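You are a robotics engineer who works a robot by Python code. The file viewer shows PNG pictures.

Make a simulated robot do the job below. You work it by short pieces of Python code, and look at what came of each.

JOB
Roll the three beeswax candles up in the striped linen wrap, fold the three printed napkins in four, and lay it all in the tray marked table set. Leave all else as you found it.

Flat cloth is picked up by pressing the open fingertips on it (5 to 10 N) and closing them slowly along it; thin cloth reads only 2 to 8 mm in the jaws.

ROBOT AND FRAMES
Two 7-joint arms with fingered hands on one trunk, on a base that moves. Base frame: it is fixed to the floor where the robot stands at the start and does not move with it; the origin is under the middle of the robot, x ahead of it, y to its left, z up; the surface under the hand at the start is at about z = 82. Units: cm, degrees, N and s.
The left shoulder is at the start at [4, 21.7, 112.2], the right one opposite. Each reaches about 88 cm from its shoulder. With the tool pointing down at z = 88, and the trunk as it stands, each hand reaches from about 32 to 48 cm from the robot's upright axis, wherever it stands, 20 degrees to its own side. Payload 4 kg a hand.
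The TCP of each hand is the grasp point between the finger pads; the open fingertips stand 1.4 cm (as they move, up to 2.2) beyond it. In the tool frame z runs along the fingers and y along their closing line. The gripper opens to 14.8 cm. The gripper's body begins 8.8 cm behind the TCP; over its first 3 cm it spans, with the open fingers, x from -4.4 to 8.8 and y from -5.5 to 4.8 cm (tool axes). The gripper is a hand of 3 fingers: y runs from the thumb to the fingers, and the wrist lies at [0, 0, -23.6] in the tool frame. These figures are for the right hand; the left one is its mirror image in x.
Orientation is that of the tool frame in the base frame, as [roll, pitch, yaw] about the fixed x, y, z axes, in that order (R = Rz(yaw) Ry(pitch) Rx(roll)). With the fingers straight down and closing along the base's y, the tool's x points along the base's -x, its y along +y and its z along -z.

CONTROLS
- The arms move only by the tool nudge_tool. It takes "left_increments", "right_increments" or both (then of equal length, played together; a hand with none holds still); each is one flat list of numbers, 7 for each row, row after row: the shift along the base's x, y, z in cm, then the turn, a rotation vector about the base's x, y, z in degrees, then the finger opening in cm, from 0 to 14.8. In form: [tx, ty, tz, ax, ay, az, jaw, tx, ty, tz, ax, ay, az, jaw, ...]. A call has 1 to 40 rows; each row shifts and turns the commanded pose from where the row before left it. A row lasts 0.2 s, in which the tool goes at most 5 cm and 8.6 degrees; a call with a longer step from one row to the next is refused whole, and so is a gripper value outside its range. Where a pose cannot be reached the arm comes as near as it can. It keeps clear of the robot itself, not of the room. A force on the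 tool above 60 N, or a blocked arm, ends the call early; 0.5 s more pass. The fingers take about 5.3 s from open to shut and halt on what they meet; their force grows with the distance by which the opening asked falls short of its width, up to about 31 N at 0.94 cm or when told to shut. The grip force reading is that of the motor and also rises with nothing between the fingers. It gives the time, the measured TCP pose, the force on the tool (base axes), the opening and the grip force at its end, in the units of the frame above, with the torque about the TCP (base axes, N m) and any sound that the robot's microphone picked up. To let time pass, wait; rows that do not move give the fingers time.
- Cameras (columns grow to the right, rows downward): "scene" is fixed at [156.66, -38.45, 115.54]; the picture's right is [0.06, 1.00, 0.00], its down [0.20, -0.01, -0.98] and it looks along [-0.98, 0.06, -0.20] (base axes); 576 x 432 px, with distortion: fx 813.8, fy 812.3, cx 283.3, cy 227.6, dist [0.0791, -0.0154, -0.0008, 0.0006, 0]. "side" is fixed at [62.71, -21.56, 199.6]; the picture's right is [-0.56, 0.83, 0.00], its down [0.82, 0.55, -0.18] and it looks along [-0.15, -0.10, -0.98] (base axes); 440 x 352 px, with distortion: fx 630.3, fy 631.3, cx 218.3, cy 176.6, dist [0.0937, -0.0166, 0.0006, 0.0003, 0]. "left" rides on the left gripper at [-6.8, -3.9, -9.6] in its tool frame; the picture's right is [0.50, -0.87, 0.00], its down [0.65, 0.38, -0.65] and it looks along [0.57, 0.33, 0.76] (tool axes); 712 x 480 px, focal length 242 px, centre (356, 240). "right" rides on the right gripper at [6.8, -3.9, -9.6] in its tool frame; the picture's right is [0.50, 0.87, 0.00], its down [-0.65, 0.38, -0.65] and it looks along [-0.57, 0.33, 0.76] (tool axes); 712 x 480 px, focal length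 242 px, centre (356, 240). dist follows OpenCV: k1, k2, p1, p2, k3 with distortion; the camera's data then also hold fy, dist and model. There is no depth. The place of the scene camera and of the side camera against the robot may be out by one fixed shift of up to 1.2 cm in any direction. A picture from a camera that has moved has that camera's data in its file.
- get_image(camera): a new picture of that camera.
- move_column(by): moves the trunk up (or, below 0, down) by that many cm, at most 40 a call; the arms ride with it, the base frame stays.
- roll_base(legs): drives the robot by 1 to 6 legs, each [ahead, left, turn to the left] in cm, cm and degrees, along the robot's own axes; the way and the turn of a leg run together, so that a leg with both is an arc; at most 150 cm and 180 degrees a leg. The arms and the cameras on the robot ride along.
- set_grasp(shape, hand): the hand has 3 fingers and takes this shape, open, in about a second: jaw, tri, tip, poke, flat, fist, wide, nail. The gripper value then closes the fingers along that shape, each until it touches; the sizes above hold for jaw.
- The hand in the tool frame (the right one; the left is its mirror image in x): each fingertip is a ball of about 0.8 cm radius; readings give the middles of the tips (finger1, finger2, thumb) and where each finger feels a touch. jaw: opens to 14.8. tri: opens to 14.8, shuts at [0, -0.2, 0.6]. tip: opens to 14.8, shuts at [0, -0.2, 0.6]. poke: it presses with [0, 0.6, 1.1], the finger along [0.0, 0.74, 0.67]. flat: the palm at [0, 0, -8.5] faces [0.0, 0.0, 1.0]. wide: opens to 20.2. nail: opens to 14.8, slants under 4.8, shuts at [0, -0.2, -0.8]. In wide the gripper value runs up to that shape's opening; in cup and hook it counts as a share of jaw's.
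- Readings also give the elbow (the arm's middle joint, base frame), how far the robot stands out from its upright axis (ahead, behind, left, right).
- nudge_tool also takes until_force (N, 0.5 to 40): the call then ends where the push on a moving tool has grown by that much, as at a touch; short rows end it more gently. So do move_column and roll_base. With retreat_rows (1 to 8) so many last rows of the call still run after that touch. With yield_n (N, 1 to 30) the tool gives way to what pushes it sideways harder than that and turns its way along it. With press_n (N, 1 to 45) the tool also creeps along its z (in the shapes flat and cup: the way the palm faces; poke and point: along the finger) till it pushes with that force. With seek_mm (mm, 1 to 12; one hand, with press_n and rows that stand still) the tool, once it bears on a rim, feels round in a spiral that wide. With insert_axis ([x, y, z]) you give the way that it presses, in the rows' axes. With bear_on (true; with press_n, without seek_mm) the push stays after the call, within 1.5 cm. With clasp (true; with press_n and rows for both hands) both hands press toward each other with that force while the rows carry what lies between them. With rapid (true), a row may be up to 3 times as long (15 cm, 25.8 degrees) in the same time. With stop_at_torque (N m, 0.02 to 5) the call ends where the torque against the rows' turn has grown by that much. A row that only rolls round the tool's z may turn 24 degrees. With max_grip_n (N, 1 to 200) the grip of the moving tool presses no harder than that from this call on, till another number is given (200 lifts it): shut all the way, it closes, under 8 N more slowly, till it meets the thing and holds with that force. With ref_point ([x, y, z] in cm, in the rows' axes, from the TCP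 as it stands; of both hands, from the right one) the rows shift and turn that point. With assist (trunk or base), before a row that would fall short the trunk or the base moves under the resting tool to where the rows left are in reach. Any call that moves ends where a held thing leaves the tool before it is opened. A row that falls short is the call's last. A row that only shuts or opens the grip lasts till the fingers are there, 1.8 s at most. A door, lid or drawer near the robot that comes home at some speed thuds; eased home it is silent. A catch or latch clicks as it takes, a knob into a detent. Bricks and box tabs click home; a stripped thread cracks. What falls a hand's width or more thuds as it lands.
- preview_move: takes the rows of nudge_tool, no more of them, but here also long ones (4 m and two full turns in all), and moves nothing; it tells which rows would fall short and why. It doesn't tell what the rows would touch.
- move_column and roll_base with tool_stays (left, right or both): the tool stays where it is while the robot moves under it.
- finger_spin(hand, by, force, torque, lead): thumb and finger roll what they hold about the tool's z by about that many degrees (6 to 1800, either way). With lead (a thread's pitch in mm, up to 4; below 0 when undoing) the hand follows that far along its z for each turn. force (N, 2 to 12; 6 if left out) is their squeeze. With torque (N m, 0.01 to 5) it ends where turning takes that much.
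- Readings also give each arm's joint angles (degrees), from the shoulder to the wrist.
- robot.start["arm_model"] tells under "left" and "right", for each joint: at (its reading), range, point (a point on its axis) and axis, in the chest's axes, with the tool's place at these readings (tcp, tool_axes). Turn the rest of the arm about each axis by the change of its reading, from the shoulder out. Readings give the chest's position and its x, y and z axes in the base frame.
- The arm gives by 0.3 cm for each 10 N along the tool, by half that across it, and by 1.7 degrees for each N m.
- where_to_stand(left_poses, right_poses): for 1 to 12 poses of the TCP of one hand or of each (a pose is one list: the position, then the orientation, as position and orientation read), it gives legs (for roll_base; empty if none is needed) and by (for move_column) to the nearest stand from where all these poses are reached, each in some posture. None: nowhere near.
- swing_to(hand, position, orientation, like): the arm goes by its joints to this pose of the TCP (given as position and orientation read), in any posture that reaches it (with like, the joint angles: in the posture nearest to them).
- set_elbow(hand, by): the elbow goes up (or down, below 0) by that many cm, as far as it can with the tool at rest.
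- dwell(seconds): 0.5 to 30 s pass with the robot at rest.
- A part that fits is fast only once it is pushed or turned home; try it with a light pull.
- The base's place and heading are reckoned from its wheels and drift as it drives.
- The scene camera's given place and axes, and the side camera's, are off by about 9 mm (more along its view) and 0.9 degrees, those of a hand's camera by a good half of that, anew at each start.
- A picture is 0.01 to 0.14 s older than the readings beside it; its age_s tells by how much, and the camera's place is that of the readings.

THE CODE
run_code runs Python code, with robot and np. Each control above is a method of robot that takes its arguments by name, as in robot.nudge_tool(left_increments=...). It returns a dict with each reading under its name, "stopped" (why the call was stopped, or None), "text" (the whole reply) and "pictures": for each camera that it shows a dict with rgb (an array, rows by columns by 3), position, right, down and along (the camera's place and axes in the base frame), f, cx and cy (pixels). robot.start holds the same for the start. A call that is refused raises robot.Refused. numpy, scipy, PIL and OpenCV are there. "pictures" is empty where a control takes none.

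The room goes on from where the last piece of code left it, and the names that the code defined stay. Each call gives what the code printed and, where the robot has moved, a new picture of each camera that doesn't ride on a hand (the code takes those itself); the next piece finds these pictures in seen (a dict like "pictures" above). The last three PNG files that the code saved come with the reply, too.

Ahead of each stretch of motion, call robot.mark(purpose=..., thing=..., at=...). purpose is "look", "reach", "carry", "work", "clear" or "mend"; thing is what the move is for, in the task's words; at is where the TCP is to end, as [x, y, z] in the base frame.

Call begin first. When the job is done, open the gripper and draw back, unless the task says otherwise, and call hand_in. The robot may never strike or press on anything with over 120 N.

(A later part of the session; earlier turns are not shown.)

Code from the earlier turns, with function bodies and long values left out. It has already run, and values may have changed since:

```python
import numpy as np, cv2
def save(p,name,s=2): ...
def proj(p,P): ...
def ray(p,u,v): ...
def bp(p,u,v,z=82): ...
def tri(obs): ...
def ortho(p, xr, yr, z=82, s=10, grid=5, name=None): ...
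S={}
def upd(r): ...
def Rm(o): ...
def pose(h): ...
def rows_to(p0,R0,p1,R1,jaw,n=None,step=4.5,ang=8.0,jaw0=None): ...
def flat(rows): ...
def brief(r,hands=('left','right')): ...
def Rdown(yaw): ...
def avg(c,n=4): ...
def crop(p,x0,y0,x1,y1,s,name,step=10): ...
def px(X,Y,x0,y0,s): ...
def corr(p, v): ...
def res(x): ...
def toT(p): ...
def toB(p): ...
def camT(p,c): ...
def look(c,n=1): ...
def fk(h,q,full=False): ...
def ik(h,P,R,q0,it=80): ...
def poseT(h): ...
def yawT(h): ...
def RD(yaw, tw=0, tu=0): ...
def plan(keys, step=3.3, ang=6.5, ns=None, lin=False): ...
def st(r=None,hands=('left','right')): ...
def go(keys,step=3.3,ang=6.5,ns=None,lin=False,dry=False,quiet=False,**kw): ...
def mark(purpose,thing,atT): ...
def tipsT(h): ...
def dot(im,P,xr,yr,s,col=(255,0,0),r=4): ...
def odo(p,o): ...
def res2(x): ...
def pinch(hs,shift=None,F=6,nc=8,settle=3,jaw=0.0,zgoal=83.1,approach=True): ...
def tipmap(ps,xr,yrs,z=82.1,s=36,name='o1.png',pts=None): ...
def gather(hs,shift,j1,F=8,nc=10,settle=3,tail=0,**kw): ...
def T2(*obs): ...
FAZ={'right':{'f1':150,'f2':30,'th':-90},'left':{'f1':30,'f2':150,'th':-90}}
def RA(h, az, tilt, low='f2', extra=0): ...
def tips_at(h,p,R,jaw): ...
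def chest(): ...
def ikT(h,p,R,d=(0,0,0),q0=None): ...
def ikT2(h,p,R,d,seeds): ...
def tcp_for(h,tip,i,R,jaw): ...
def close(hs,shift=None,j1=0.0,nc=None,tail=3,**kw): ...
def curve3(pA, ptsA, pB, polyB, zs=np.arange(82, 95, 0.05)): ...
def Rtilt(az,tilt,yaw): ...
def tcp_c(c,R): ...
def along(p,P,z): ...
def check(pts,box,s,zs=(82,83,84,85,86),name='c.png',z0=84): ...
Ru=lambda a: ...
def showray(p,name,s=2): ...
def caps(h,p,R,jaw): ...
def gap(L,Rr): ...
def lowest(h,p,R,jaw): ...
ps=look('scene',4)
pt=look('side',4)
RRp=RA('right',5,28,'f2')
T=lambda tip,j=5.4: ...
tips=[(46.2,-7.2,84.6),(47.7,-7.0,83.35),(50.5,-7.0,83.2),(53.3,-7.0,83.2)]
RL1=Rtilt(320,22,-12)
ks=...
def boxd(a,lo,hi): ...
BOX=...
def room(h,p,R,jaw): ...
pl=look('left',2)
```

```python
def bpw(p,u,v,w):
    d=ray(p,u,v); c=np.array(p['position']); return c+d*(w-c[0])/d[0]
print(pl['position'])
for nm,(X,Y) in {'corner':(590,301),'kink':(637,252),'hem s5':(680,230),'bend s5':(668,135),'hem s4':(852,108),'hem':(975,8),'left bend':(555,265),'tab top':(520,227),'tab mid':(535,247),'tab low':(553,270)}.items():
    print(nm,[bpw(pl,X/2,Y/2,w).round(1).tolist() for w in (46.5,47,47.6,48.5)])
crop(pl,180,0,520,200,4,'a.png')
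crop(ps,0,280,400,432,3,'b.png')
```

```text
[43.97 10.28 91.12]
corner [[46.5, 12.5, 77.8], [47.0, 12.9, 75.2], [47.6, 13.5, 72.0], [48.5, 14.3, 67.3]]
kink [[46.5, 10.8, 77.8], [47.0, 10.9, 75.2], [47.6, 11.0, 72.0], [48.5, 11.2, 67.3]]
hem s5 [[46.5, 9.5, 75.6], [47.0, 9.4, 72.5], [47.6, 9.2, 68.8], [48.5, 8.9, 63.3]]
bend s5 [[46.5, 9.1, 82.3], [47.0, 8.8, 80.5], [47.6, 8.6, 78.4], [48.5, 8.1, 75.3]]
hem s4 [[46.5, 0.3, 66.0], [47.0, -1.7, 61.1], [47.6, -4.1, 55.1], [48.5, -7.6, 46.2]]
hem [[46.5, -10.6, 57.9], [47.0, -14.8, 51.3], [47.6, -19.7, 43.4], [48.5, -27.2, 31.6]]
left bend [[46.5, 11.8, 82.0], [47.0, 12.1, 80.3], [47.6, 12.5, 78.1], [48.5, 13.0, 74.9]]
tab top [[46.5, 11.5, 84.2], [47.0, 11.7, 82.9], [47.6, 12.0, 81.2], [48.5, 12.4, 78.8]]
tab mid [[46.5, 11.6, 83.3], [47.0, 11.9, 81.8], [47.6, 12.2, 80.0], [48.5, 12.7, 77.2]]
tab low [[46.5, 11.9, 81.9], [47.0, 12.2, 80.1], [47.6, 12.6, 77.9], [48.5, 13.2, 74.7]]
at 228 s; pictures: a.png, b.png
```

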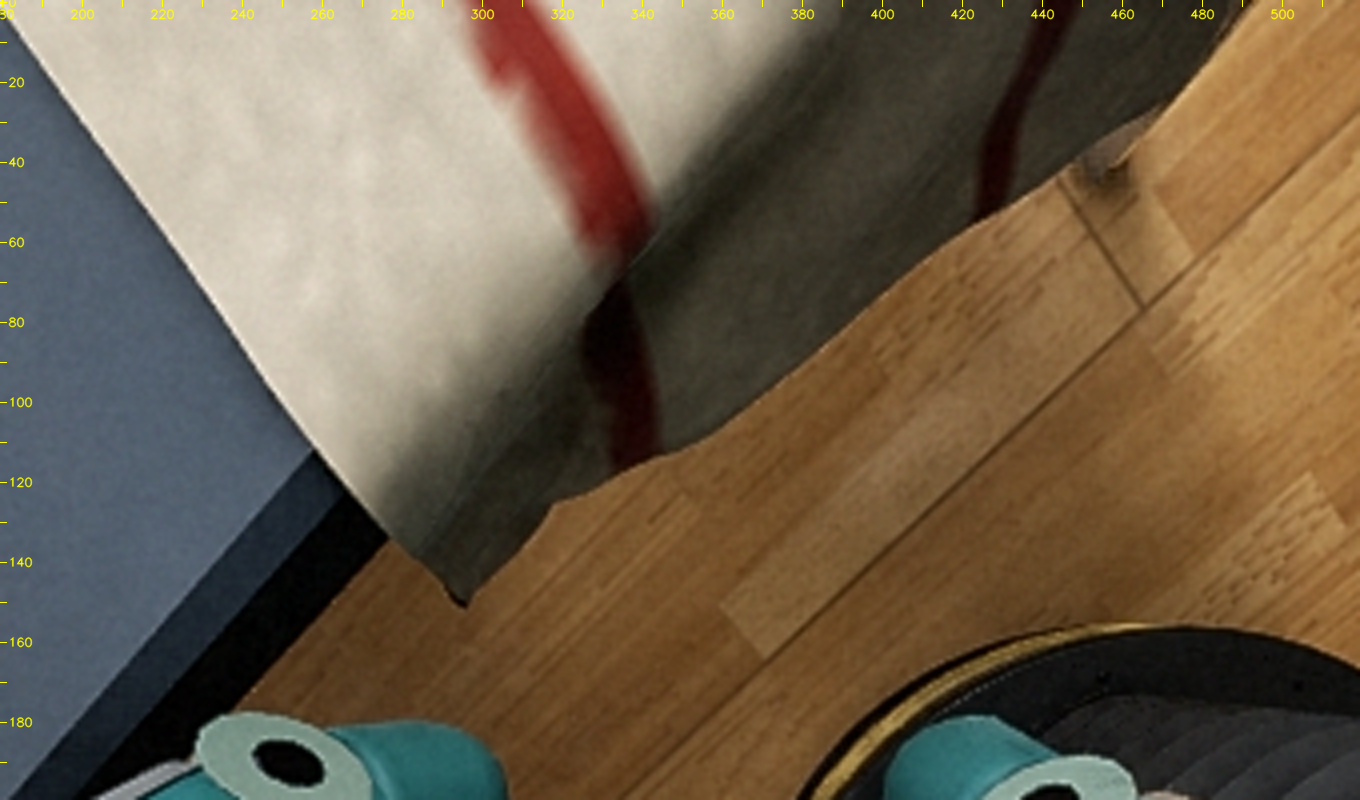

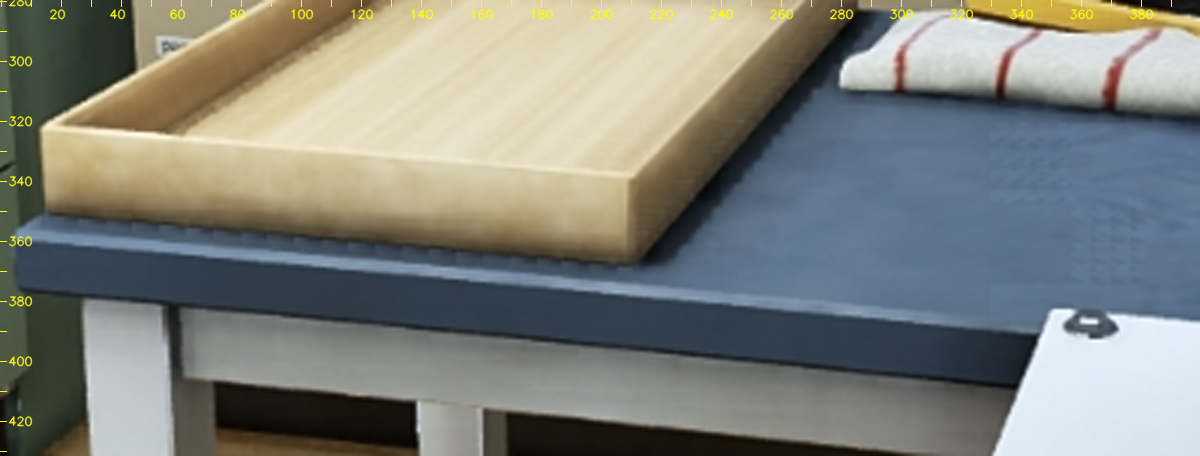

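```python
BOX['slab']=([47.35,-39,79.6],[83.7,53.5,82]); BOX['apron']=([49.8,-37,75],[82,52,79.6])
def Rax(h,az,tilt,fing,faz):
    # tool points to azimuth az with tilt; finger `fing` lies (before tilting) at azimuth faz
    return Rtilt(az,tilt,faz-FAZ[h][fing])
for az,tilt in [(325,65),(325,55),(315,65),(315,75),(335,55)]:
  for df in (90,75):
    R=Rax('left',az,tilt,'f1',az+df)
    p=tcp_for('left',(47.5,10.0,76.4),0,R,5.4)
    print(az,tilt,df,p.round(1),room('left',p,R,5.4),tips_at('left',p,R,5.4).round(1).tolist())
    for d in [(-10,0,0),(-14,0,0),(-12,0,-8)]:
        q,e=ikT('left',p,R,d); print('    ',d,np.round(q).astype(int).tolist(),round(e,2))
print(chest()[0])
```

```text
325 65 90 [45.   7.4 76.7] {'slab': 0.93, 'apron': 1.45} [[47.5, 10.0, 76.4], [43.4, 6.4, 73.7], [45.5, 5.0, 79.1]]
     (-10, 0, 0) [3, 4, -13, 112, -160, 59, -74] 2.35
     (-14, 0, 0) [11, 8, -19, 105, -160, 56, -65] 1.94
     (-12, 0, -8) [23, 28, -36, 117, -160, 56, -36] 3.57
325 65 75 [44.8  7.8 75.8] {'slab': 0.43, 'apron': 1.45} [[47.5, 10.0, 76.4], [43.6, 7.5, 72.5], [44.7, 4.8, 77.8]]
     (-10, 0, 0) [2, 3, -12, 111, -160, 59, -91] 2.11
     (-14, 0, 0) [10, 7, -17, 105, -160, 56, -83] 1.74
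     (-12, 0, -8) [20, 26, -33, 117, -160, 57, -55] 3.44
325 55 90 [45.1  7.4 76.7] {'slab': 0.29, 'apron': 1.45} [[47.5, 10.0, 76.4], [43.1, 6.7, 73.9], [45.9, 4.7, 78.9]]
     (-10, 0, 0) [24, 28, -40, 112, -160, 64, -38] 3.99
     (-14, 0, 0) [38, 30, -56, 105, -160, 56, -23] 2.83
     (-12, 0, -8) [62, 38, -77, 117, -160, 62, 0] 2.88
325 55 75 [44.7  7.8 76. ] {'slab': -0.16, 'apron': 1.45} [[47.5, 10.0, 76.4], [43.0, 7.9, 72.9], [44.9, 4.7, 77.7]]
     (-10, 0, 0) [26, 33, -49, 112, -160, 53, -43] 3.92
     (-14, 0, 0) [34, 30, -52, 105, -160, 56, -42] 2.82
     (-12, 0, -8) [58, 38, -74, 117, -160, 62, -18] 2.99
315 65 90 [44.6  7.9 76.7] {'slab': 0.29, 'apron': 1.45} [[47.5, 10.0, 76.4], [42.9, 7.2, 73.7], [44.7, 5.4, 79.1]]
     (-10, 0, 0) [14, 23, -33, 113, -160, 53, -49] 0.05
     (-14, 0, 0) [29, 31, -52, 105, -160, 40, -27] 0.03
     (-12, 0, -8) [25, 27, -36, 119, -160, 63, -42] 0.42
315 65 75 [44.5  8.3 75.8] {'slab': -0.33, 'apron': 1.41} [[47.5, 10.0, 76.4], [43.2, 8.2, 72.5], [43.8, 5.4, 77.8]]
     (-10, 0, 0) [15, 26, -37, 112, -160, 48, -59] 0.04
     (-14, 0, 0) [29, 32, -53, 105, -160, 37, -41] 0.03
     (-12, 0, -8) [23, 26, -34, 118, -160, 63, -59] 0.31
315 75 90 [44.6  7.9 76.6] {'slab': 1.06, 'apron': 1.45} [[47.5, 10.0, 76.4], [43.2, 6.8, 73.5], [44.3, 5.7, 79.3]]
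     (-10, 0, 0) [16, 31, -44, 109, -160, 26, -30] 0.03
     (-14, 0, 0) [23, 31, -49, 102, -156, 22, -28] 0.01
     (-12, 0, -8) [22, 30, -40, 117, -160, 42, -32] 0.03
315 75 75 [44.5  8.2 75.7] {'slab': 0.4, 'apron': 1.45} [[47.5, 10.0, 76.4], [43.7, 7.8, 72.3], [43.6, 5.6, 77.9]]
     (-10, 0, 0) [16, 31, -45, 108, -160, 24, -44] 0.01
     (-14, 0, 0) [25, 32, -52, 100, -160, 19, -35] 0.05
     (-12, 0, -8) [22, 31, -41, 116, -160, 40, -46] 0.03
335 55 90 [45.6  7.  76.7] {'slab': -0.01, 'apron': 1.45} [[47.5, 10.0, 76.4], [43.7, 6.0, 73.9], [46.9, 4.5, 78.9]]
     (-10, 0, 0) [36, 34, -56, 111, -160, 61, -16] 6.69
     (-14, 0, 0) [55, 34, -76, 104, -160, 58, 0] 5.6
     (-12, 0, -8) [87, 31, -104, 116, -160, 69, 29] 4.93
335 55 75 [45.2  7.4 76. ] {'slab': 0.37, 'apron': 1.45} [[47.5, 10.0, 76.4], [43.5, 7.2, 72.9], [45.8, 4.3, 77.7]]
     (-10, 0, 0) [26, 33, -49, 110, -160, 51, -36] 6.63
     (-14, 0, 0) [54, 36, -79, 103, -160, 48, -10] 5.73
     (-12, 0, -8) [84, 32, -101, 116, -160, 69, 10] 5.18
[  4.1    4.96 112.12]
at 228 s; pictures: none, as the robot has not moved
```

```python
BOXc={'cloth':([46.3,-8,75.3],[47.4,12.6,82]),'cand':([54,-11,82],[62.5,8.5,84.3])}
res=[]
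for az in range(270,331,10):
  for tilt in range(35,81,5):
    for df in range(70,181,15):
      for jaw in (4,5.4,7,9):
        R=Rax('left',az,tilt,'f1',az+df); p=tcp_for('left',(47.8,10.8,77),0,R,jaw)
        a=caps('left',p,R,jaw)
        c1=min(boxd(a,*BOX['slab']).min(),boxd(a,*BOX['apron']).min(),boxd(a,*BOXc['cand']).min(),boxd(a[12:],*BOXc['cloth']).min())
        if c1>0.4:
            res.append((az,tilt,df,jaw,round(c1,2),round(boxd(a[4:12],*BOXc['cloth']).min(),2)))
print(len(res))
q0=np.array(S['left_joint angles'])
for az,tilt,df,jaw,c1,c2 in res:
    if tilt>70: continue
    R=Rax('left',az,tilt,'f1',az+df); p=tcp_for('left',(47.8,10.8,77),0,R,jaw)
    q,e=ikT('left',p,R,(-10,0,0),q0=q0)
    if e<0.2: print(az,tilt,df,jaw,c1,c2,np.round(q).astype(int).tolist())
```

```text
179
290 70 145 7 0.65 -0.74 [84, 39, -129, 99, -107, -24, 38]
290 70 145 9 0.47 -0.96 [84, 40, -127, 101, -106, -21, 36]
300 55 160 9 0.66 -1.1 [66, 41, -89, 107, -132, 31, 47]
300 60 145 7 0.58 -0.91 [62, 44, -89, 108, -138, 23, 38]
300 60 145 9 0.61 -1.1 [62, 43, -89, 109, -140, 25, 40]
300 60 160 7 0.5 -0.98 [61, 43, -87, 106, -131, 24, 46]
300 60 160 9 0.96 -1.1 [62, 43, -86, 107, -133, 25, 47]
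300 65 130 7 0.49 -0.85 [58, 45, -89, 108, -148, 15, 33]
300 65 130 9 0.58 -1.08 [58, 45, -88, 110, -150, 18, 35]
300 65 145 7 0.87 -0.91 [58, 45, -87, 107, -138, 16, 38]
300 65 145 9 0.97 -1.1 [58, 44, -85, 109, -140, 19, 40]
300 65 160 9 0.87 -1.1 [57, 44, -83, 107, -131, 19, 45]
300 70 115 7 0.52 -0.75 [53, 46, -87, 107, -160, 8, 30]
300 70 115 9 0.57 -1.05 [51, 45, -85, 109, -160, 11, 28]
300 70 130 7 0.73 -0.85 [53, 45, -85, 107, -149, 9, 34]
300 70 130 9 0.97 -1.06 [52, 45, -84, 109, -152, 12, 35]
300 70 145 7 0.94 -0.91 [54, 45, -84, 106, -136, 9, 37]
300 70 145 9 1.15 -1.09 [53, 45, -82, 107, -139, 12, 38]
310 50 145 9 0.5 -1.1 [66, 38, -90, 112, -155, 48, 53]
310 55 130 9 0.45 -1.1 [53, 39, -77, 115, -160, 49, 31]
310 55 145 9 0.76 -1.1 [61, 40, -86, 113, -160, 44, 55]
310 55 160 9 0.8 -1.1 [60, 40, -82, 111, -155, 44, 64]
310 60 115 9 0.41 -1.1 [36, 37, -59, 115, -160, 49, 1]
310 60 130 9 0.74 -1.1 [42, 38, -65, 115, -160, 46, 23]
310 60 145 7 0.58 -1.03 [51, 41, -76, 113, -160, 39, 48]
310 60 145 9 1.0 -1.1 [50, 40, -73, 114, -160, 42, 46]
310 60 160 7 0.48 -1.1 [53, 42, -78, 111, -158, 37, 64]
310 60 160 9 1.14 -1.1 [54, 41, -78, 112, -158, 39, 65]
310 65 115 9 0.7 -1.1 [32, 37, -57, 115, -160, 41, 2]
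310 65 130 7 0.49 -0.96 [38, 40, -64, 113, -160, 37, 25]
310 65 130 9 1.03 -1.1 [36, 38, -60, 115, -160, 40, 21]
310 65 145 7 0.87 -1.02 [43, 41, -68, 112, -160, 35, 44]
310 65 145 9 1.15 -1.1 [42, 40, -66, 114, -160, 38, 42]
310 65 160 9 0.87 -1.1 [48, 42, -72, 112, -160, 34, 63]
310 70 100 9 0.65 -1.1 [26, 37, -55, 113, -160, 31, -13]
310 70 115 9 1.0 -1.1 [28, 38, -56, 114, -160, 33, 4]
310 70 130 7 0.73 -0.95 [34, 40, -61, 112, -160, 29, 25]
310 70 130 9 1.15 -1.1 [32, 38, -58, 114, -160, 33, 21]
310 70 145 7 0.95 -1.03 [37, 41, -63, 111, -160, 28, 43]
310 70 145 9 1.15 -1.1 [36, 40, -61, 113, -160, 31, 40]
320 70 70 9 0.51 -1.1 [2, 10, -20, 113, -160, 52, -86]
320 70 85 7 0.43 -1.08 [2, 4, -13, 114, -160, 60, -81]
at 228 s; pictures: none, as the robot has not moved
```

```python
mark('clear','beeswax candle',(42,-7,87.5))
go({'right':[((54.6,-6.8,85.8),None,5.4),((52,-7,87.8),None,5.4)]},ns=[2,2],quiet=True)
r=upd(robot.roll_base(legs=[[-10,0,0]],tool_stays='left')); st(r); print(r['robot x, y, heading'])
RH=Rax('left',300,60,'f1',300+145); TH_=lambda tip,j=7:tcp_for('left',tip,0,RH,j)
mark('reach','striped linen wrap',TH_((47.9,10.7,77)))
k1=(TH_((44.5,16.5,78)),Rtilt(305,48,35),7); k2=(TH_((47.5,15.3,77)),RH,7)
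for k in (k1,k2): print(room('left',*k))
go({'left':[k1,k2]},step=1.5)
pl=look('left',2); save(pl,'l.png',2)
save(look('right',1),'r.png',2)
ortho(look('side',2),(34,76),(-20,22),z=82,s=22,grid=2,name='o2.png')
```

```text
t 232.3 stopped: None 
  left [41.86 13.01 79.44] [-10.6 -19.4 -10.4] F [ 0.3 -1.2 -0.6] w 5.4 g 0.0 J [100, 29, -126, 118, -135, 53, -14]
  right [42.37 -7.05 87.76] [-14.8  24.1 152. ] F [ 1.1 -0.3 -0.1] w 5.38 g 0.0 J [86, 36, -92, 129, -158, 106, -5]
[-3.9, 6.93, -17.4]
{'slab': 1.04}
{'slab': 0.58, 'apron': 1.45}
t 235.5 stopped: None 
  left [46.   13.06 80.44] [-57.5  21.7  43.2] F [-0.  -1.9 -1. ] w 7.0 g 0.0 J [65, 50, -95, 109, -130, 15, 35]
at 236 s; pictures: scene, side, l.png, r.png, o2.png
```

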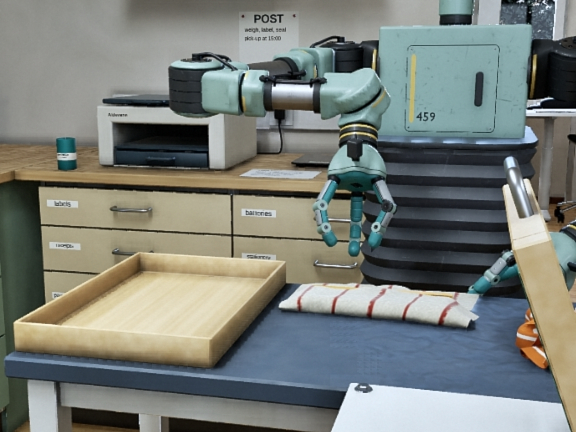

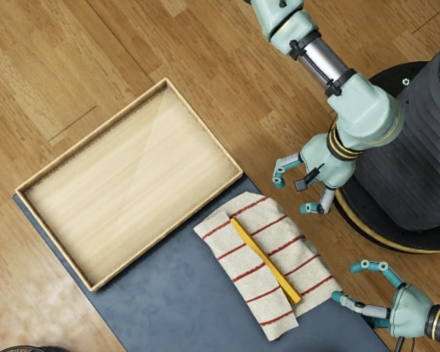

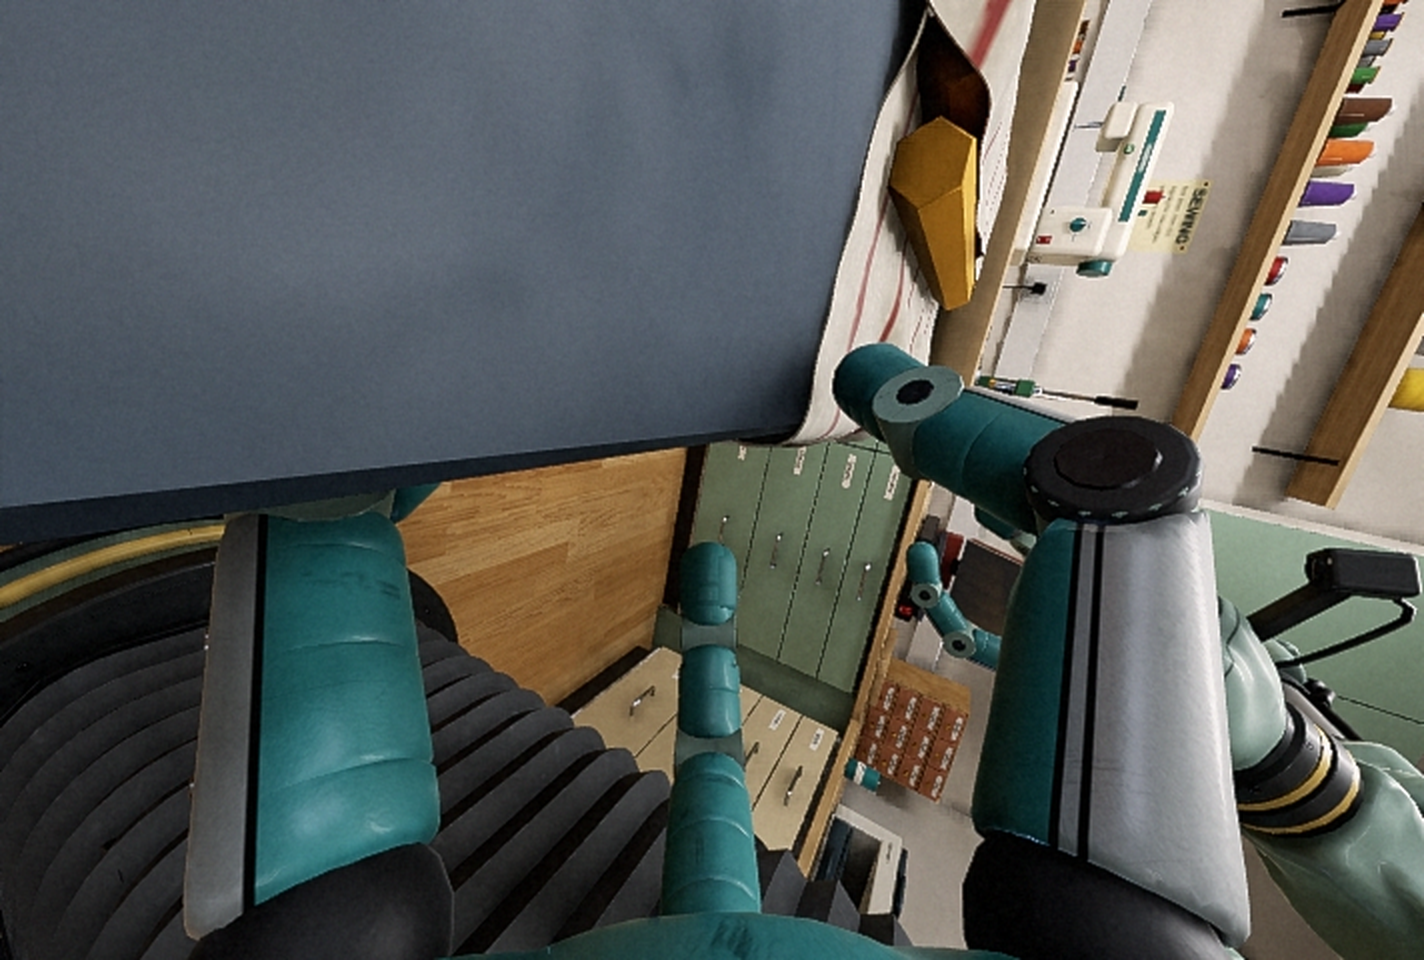

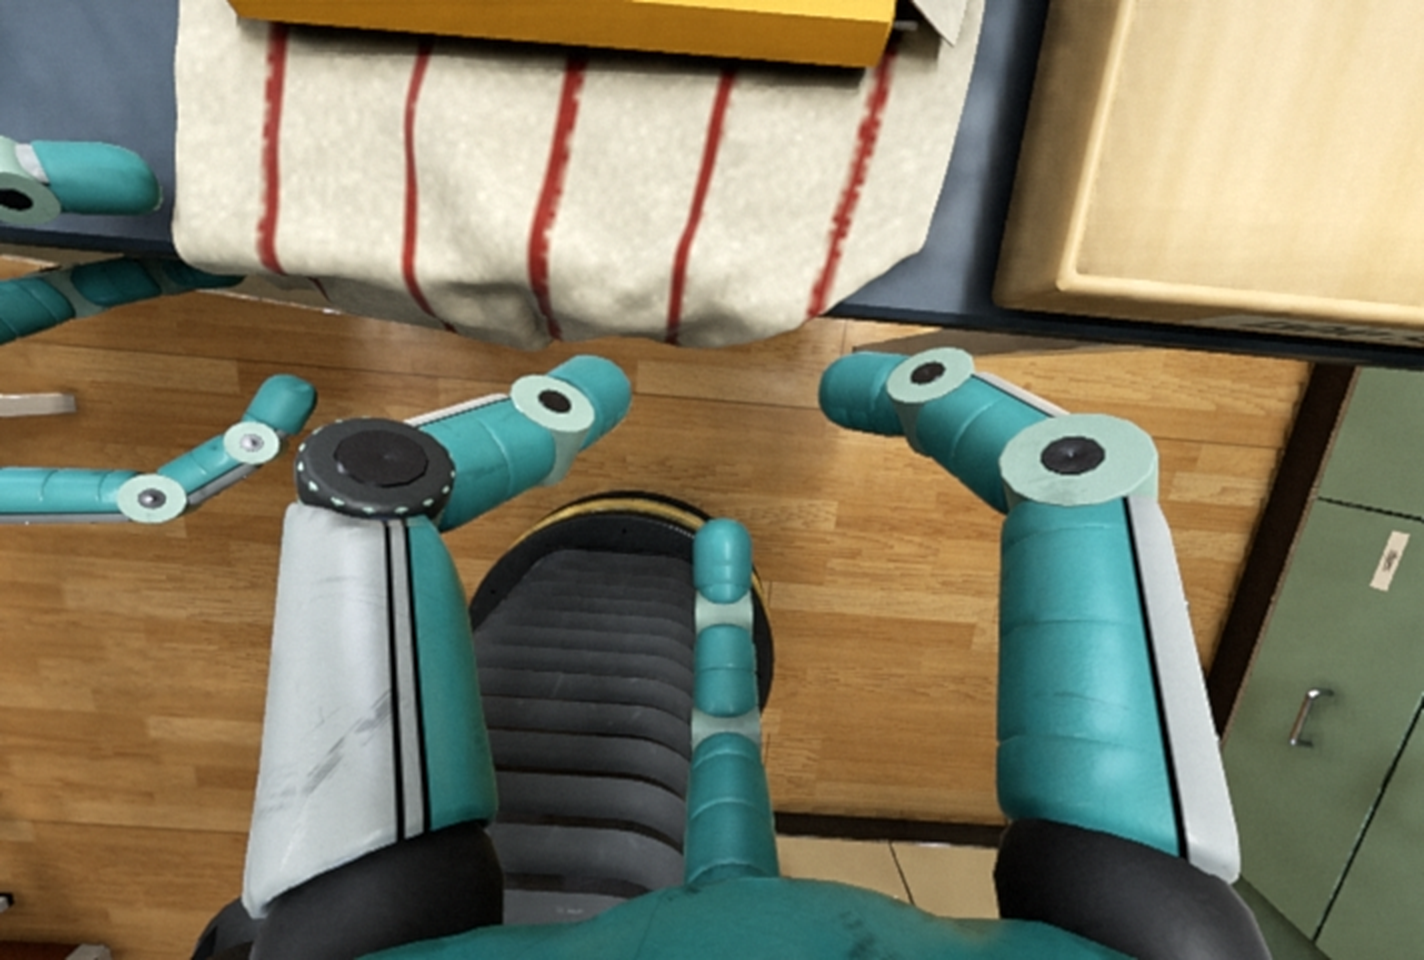

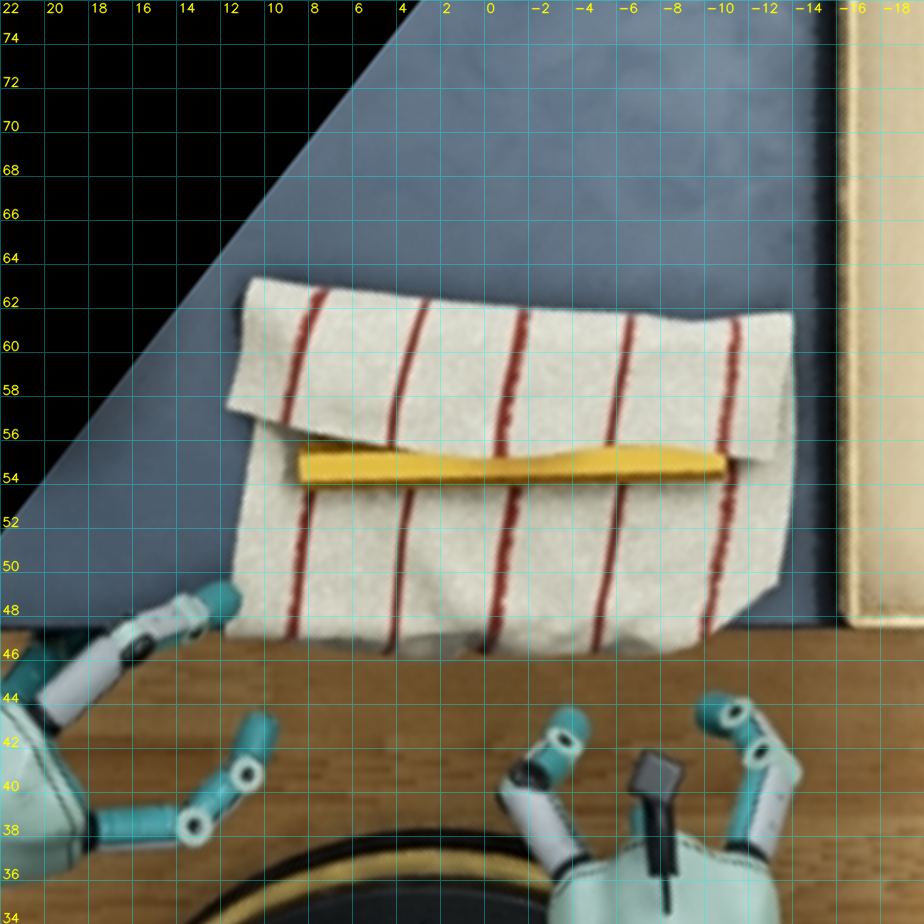

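```python
print(tipsT('left').round(2))
ks=[(TH_((47.95,13.8,76.9)),RH,7),(TH_((47.95,10.6,76.9)),RH,7),(TH_((45.6,10.2,77.2)),RH,7)]
for k in ks: print(room('left',*k),tips_at('left',*k).round(1).tolist())
go({'left':ks},ns=[2,4,3],until_force=6,lin=True)
pl=look('left',2); save(pl,'l.png',2)
save(look('right',1),'r.png',2)
ortho(look('side',2),(34,76),(-20,22),z=80,s=22,grid=2,name='o2.png')
```

```text
[[47.55 15.28 77.16]
 [42.38 10.56 79.82]
 [48.81 11.87 83.5 ]]
{'slab': 0.48, 'apron': 1.0} [[48.0, 13.8, 76.9], [42.9, 9.1, 79.6], [49.2, 10.3, 83.3]]
{'slab': 0.48, 'apron': 1.0} [[48.0, 10.6, 76.9], [42.9, 5.9, 79.6], [49.2, 7.1, 83.3]]
{'slab': 0.84} [[45.6, 10.2, 77.2], [40.5, 5.5, 79.9], [46.9, 6.7, 83.6]]
t 239.6 stopped: None 
  left [44.03  7.84 80.45] [-57.7  21.3  43.2] F [ 0.7 -2.5 -0.9] w 7.0 g 0.1 J [55, 45, -83, 114, -147, 29, 40]
at 240 s; pictures: scene, side, l.png, r.png, o2.png
```

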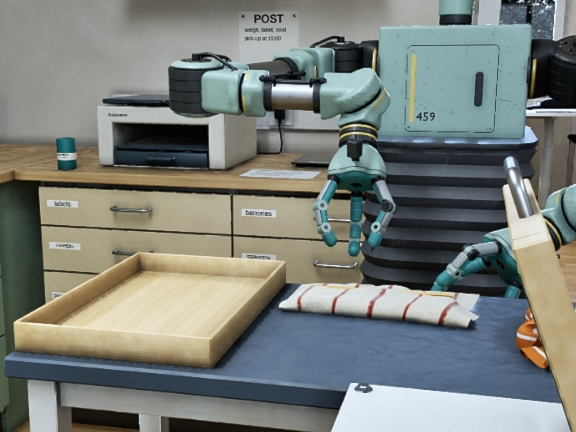

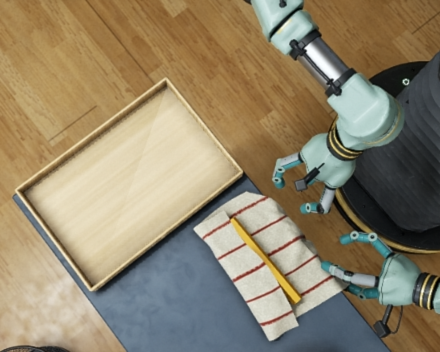

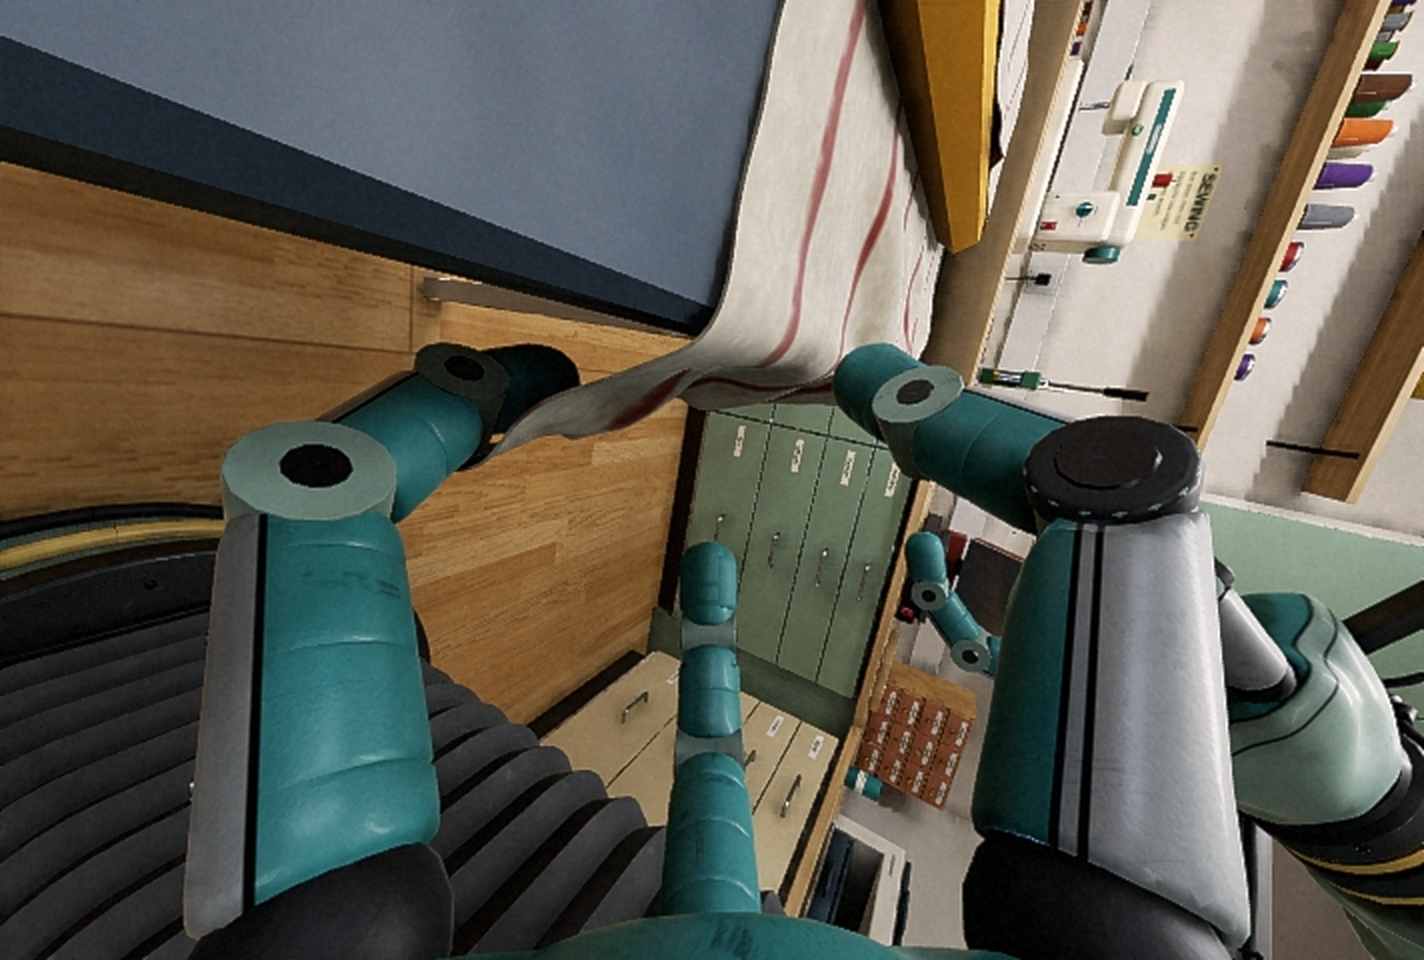

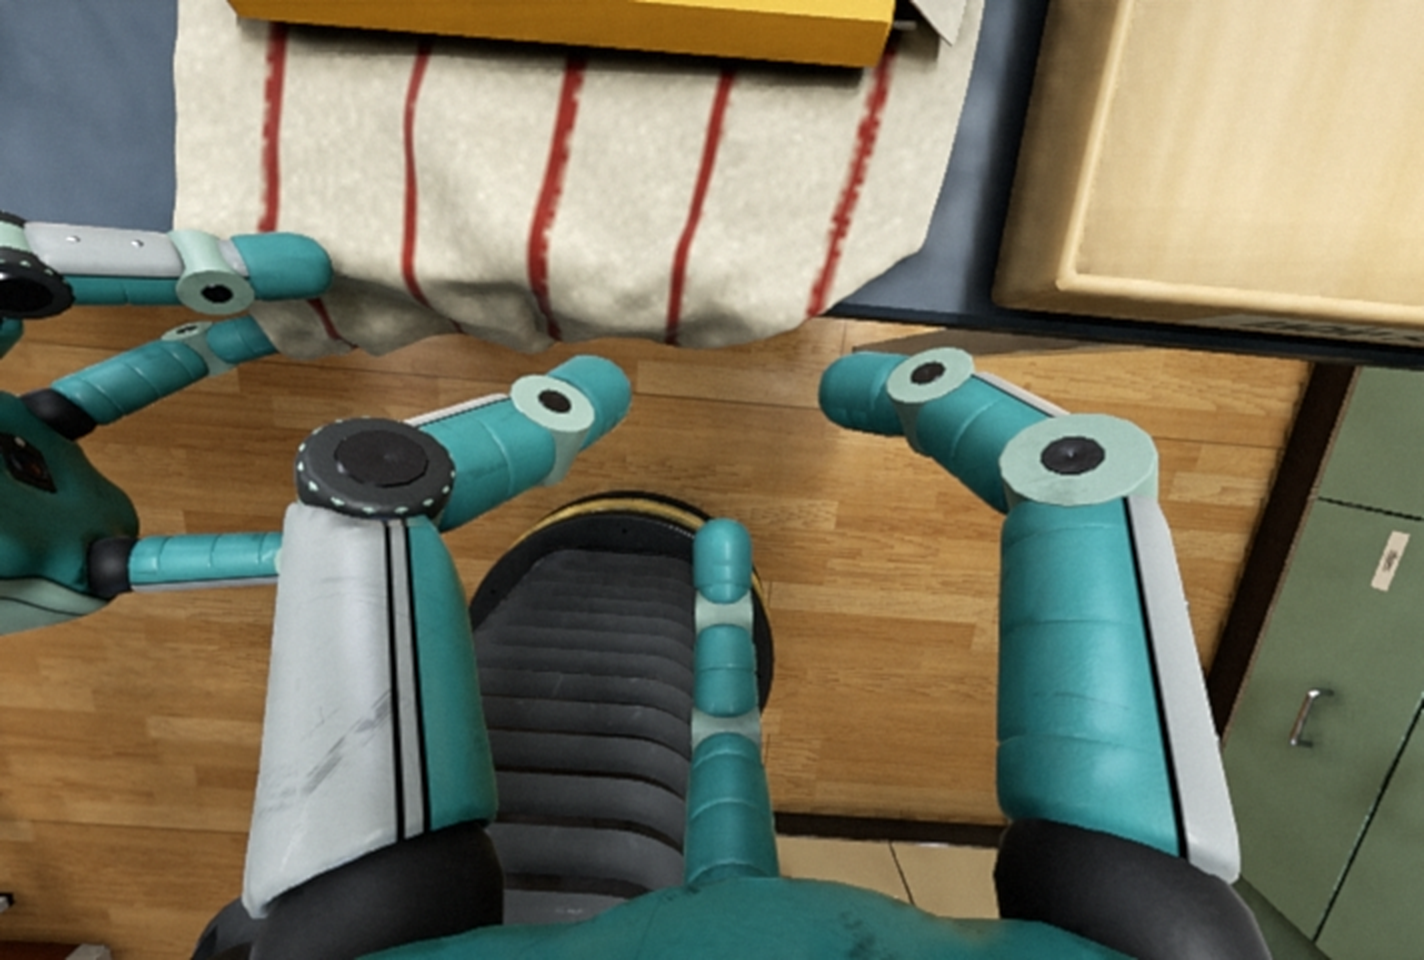

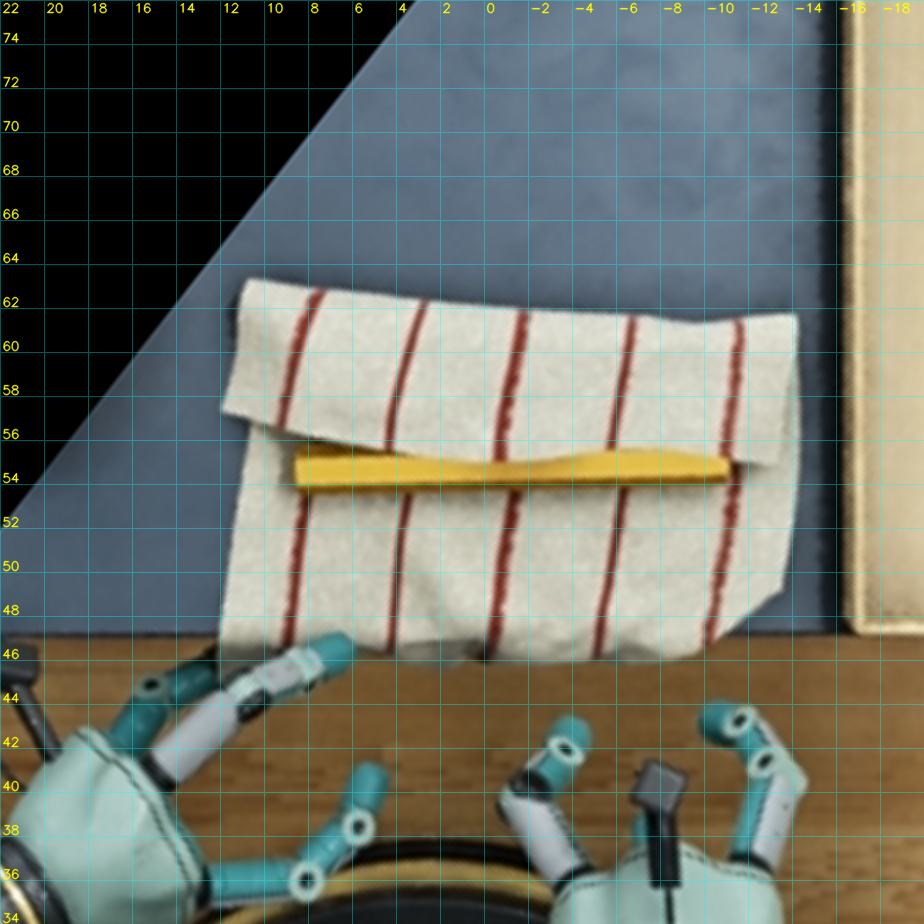

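```python
r=close(['left'],{'left':[-0.8,1.7,-0.3]},nc=12)
pl=look('left',2); save(pl,'l.png',2)
save(look('right',1),'r.png',2)
```

```text
t 242.8 stopped: None 
  left [43.23  9.57 80.28] [-57.7  21.3  43.2] F [-0.4 -3.6 -0.4] w 0.0 g 31.1 J [56, 48, -85, 115, -147, 27, 41]
left [[-0.99, 0.5, 0.77], [0.52, 0.23, 0.82], [0.02, -0.57, 0.63]] None [43.62  9.12 79.82]
at 245 s; pictures: scene, side, l.png, r.png
```

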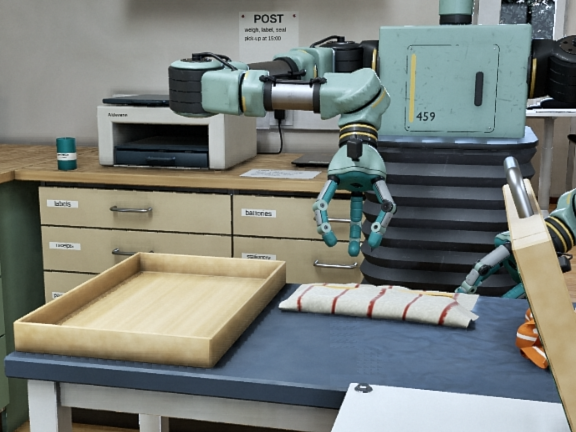

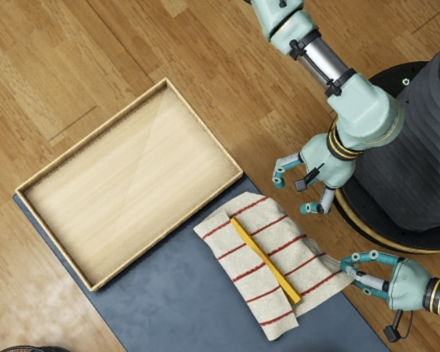

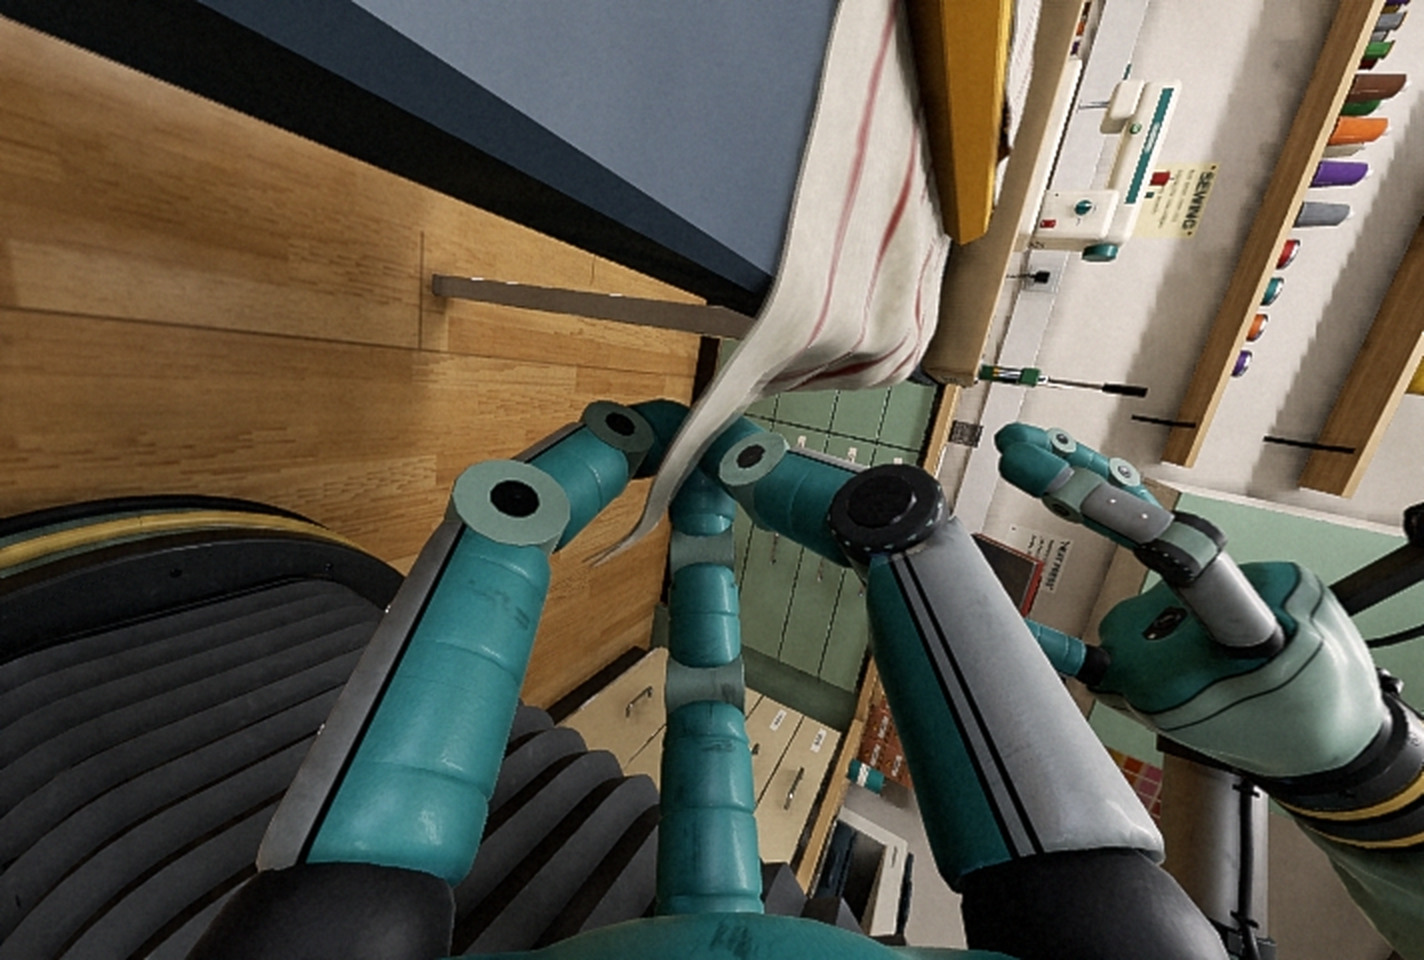

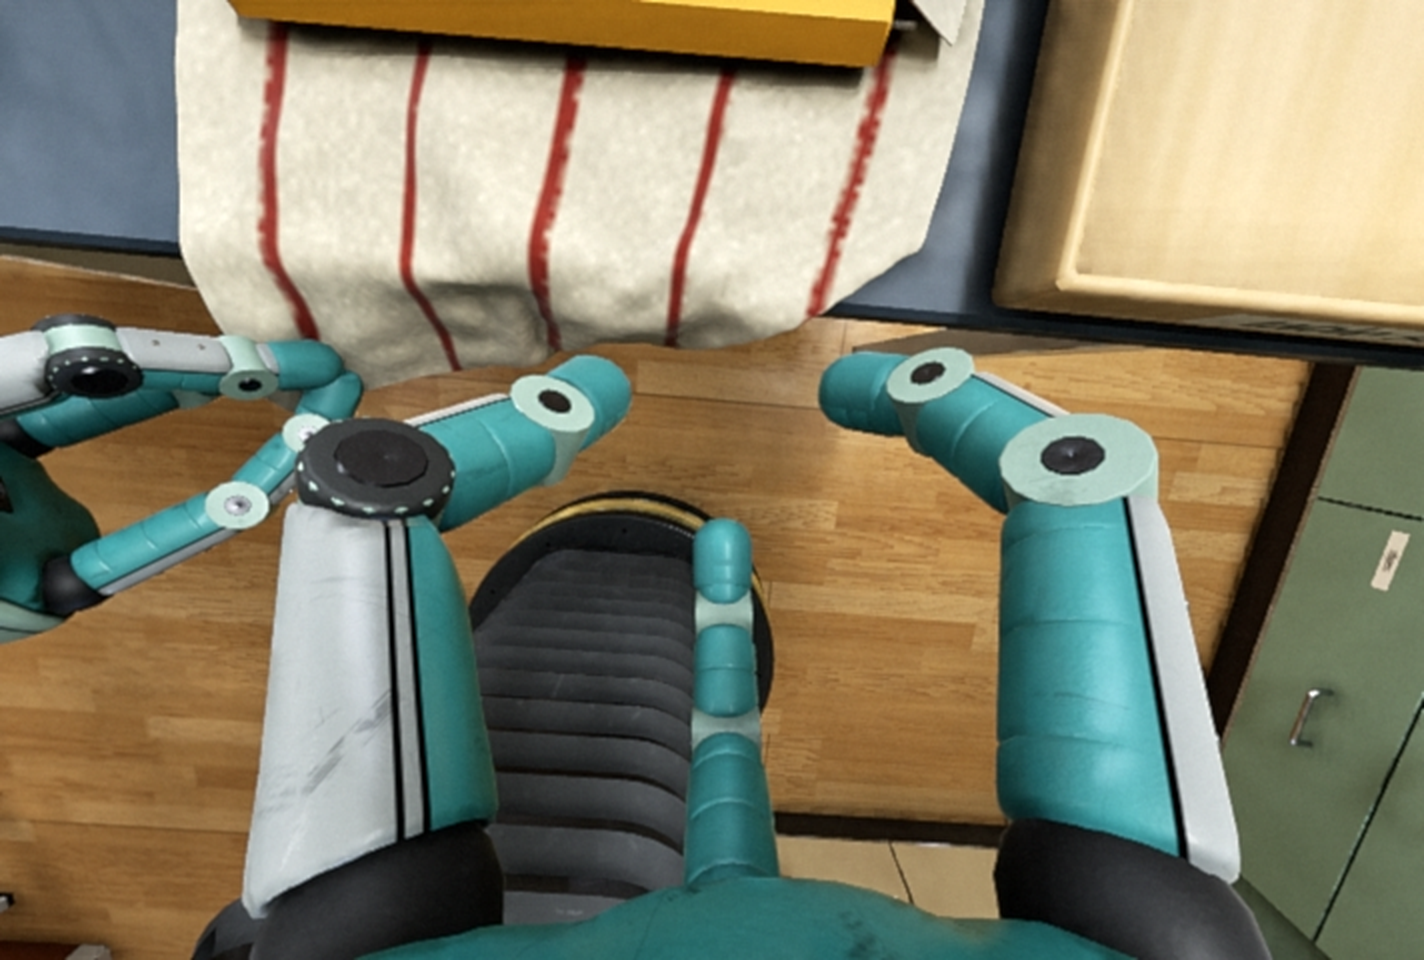

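```python
mark('work','striped linen wrap',(46,10.2,89.8))
R1=Rax('left',295,50,'f1',110); R2=Rax('left',290,40,'f1',130)
go({'left':[(tcp_c((43.4,9.4,84),R1),R1,0),(tcp_c((46.2,9.8,89.2),R2),R2,0)]},step=1.5,ang=5)
crop(look('scene',2),260,200,520,370,5,'a.png')
save(look('right',1),'r.png',2)
ortho(look('side',2),(34,76),(-20,22),z=83,s=22,grid=2,name='o2.png')
```

```text
t 249.2 stopped: None 
  left [46.01 10.11 89.7 ] [-7.8 39.2 97.1] F [ 0.9 -1.7 -1.4] w 0.0 g 31.0 J [78, 41, -81, 109, -112, 63, 58]
at 250 s; pictures: scene, side, a.png, r.png, o2.png
```

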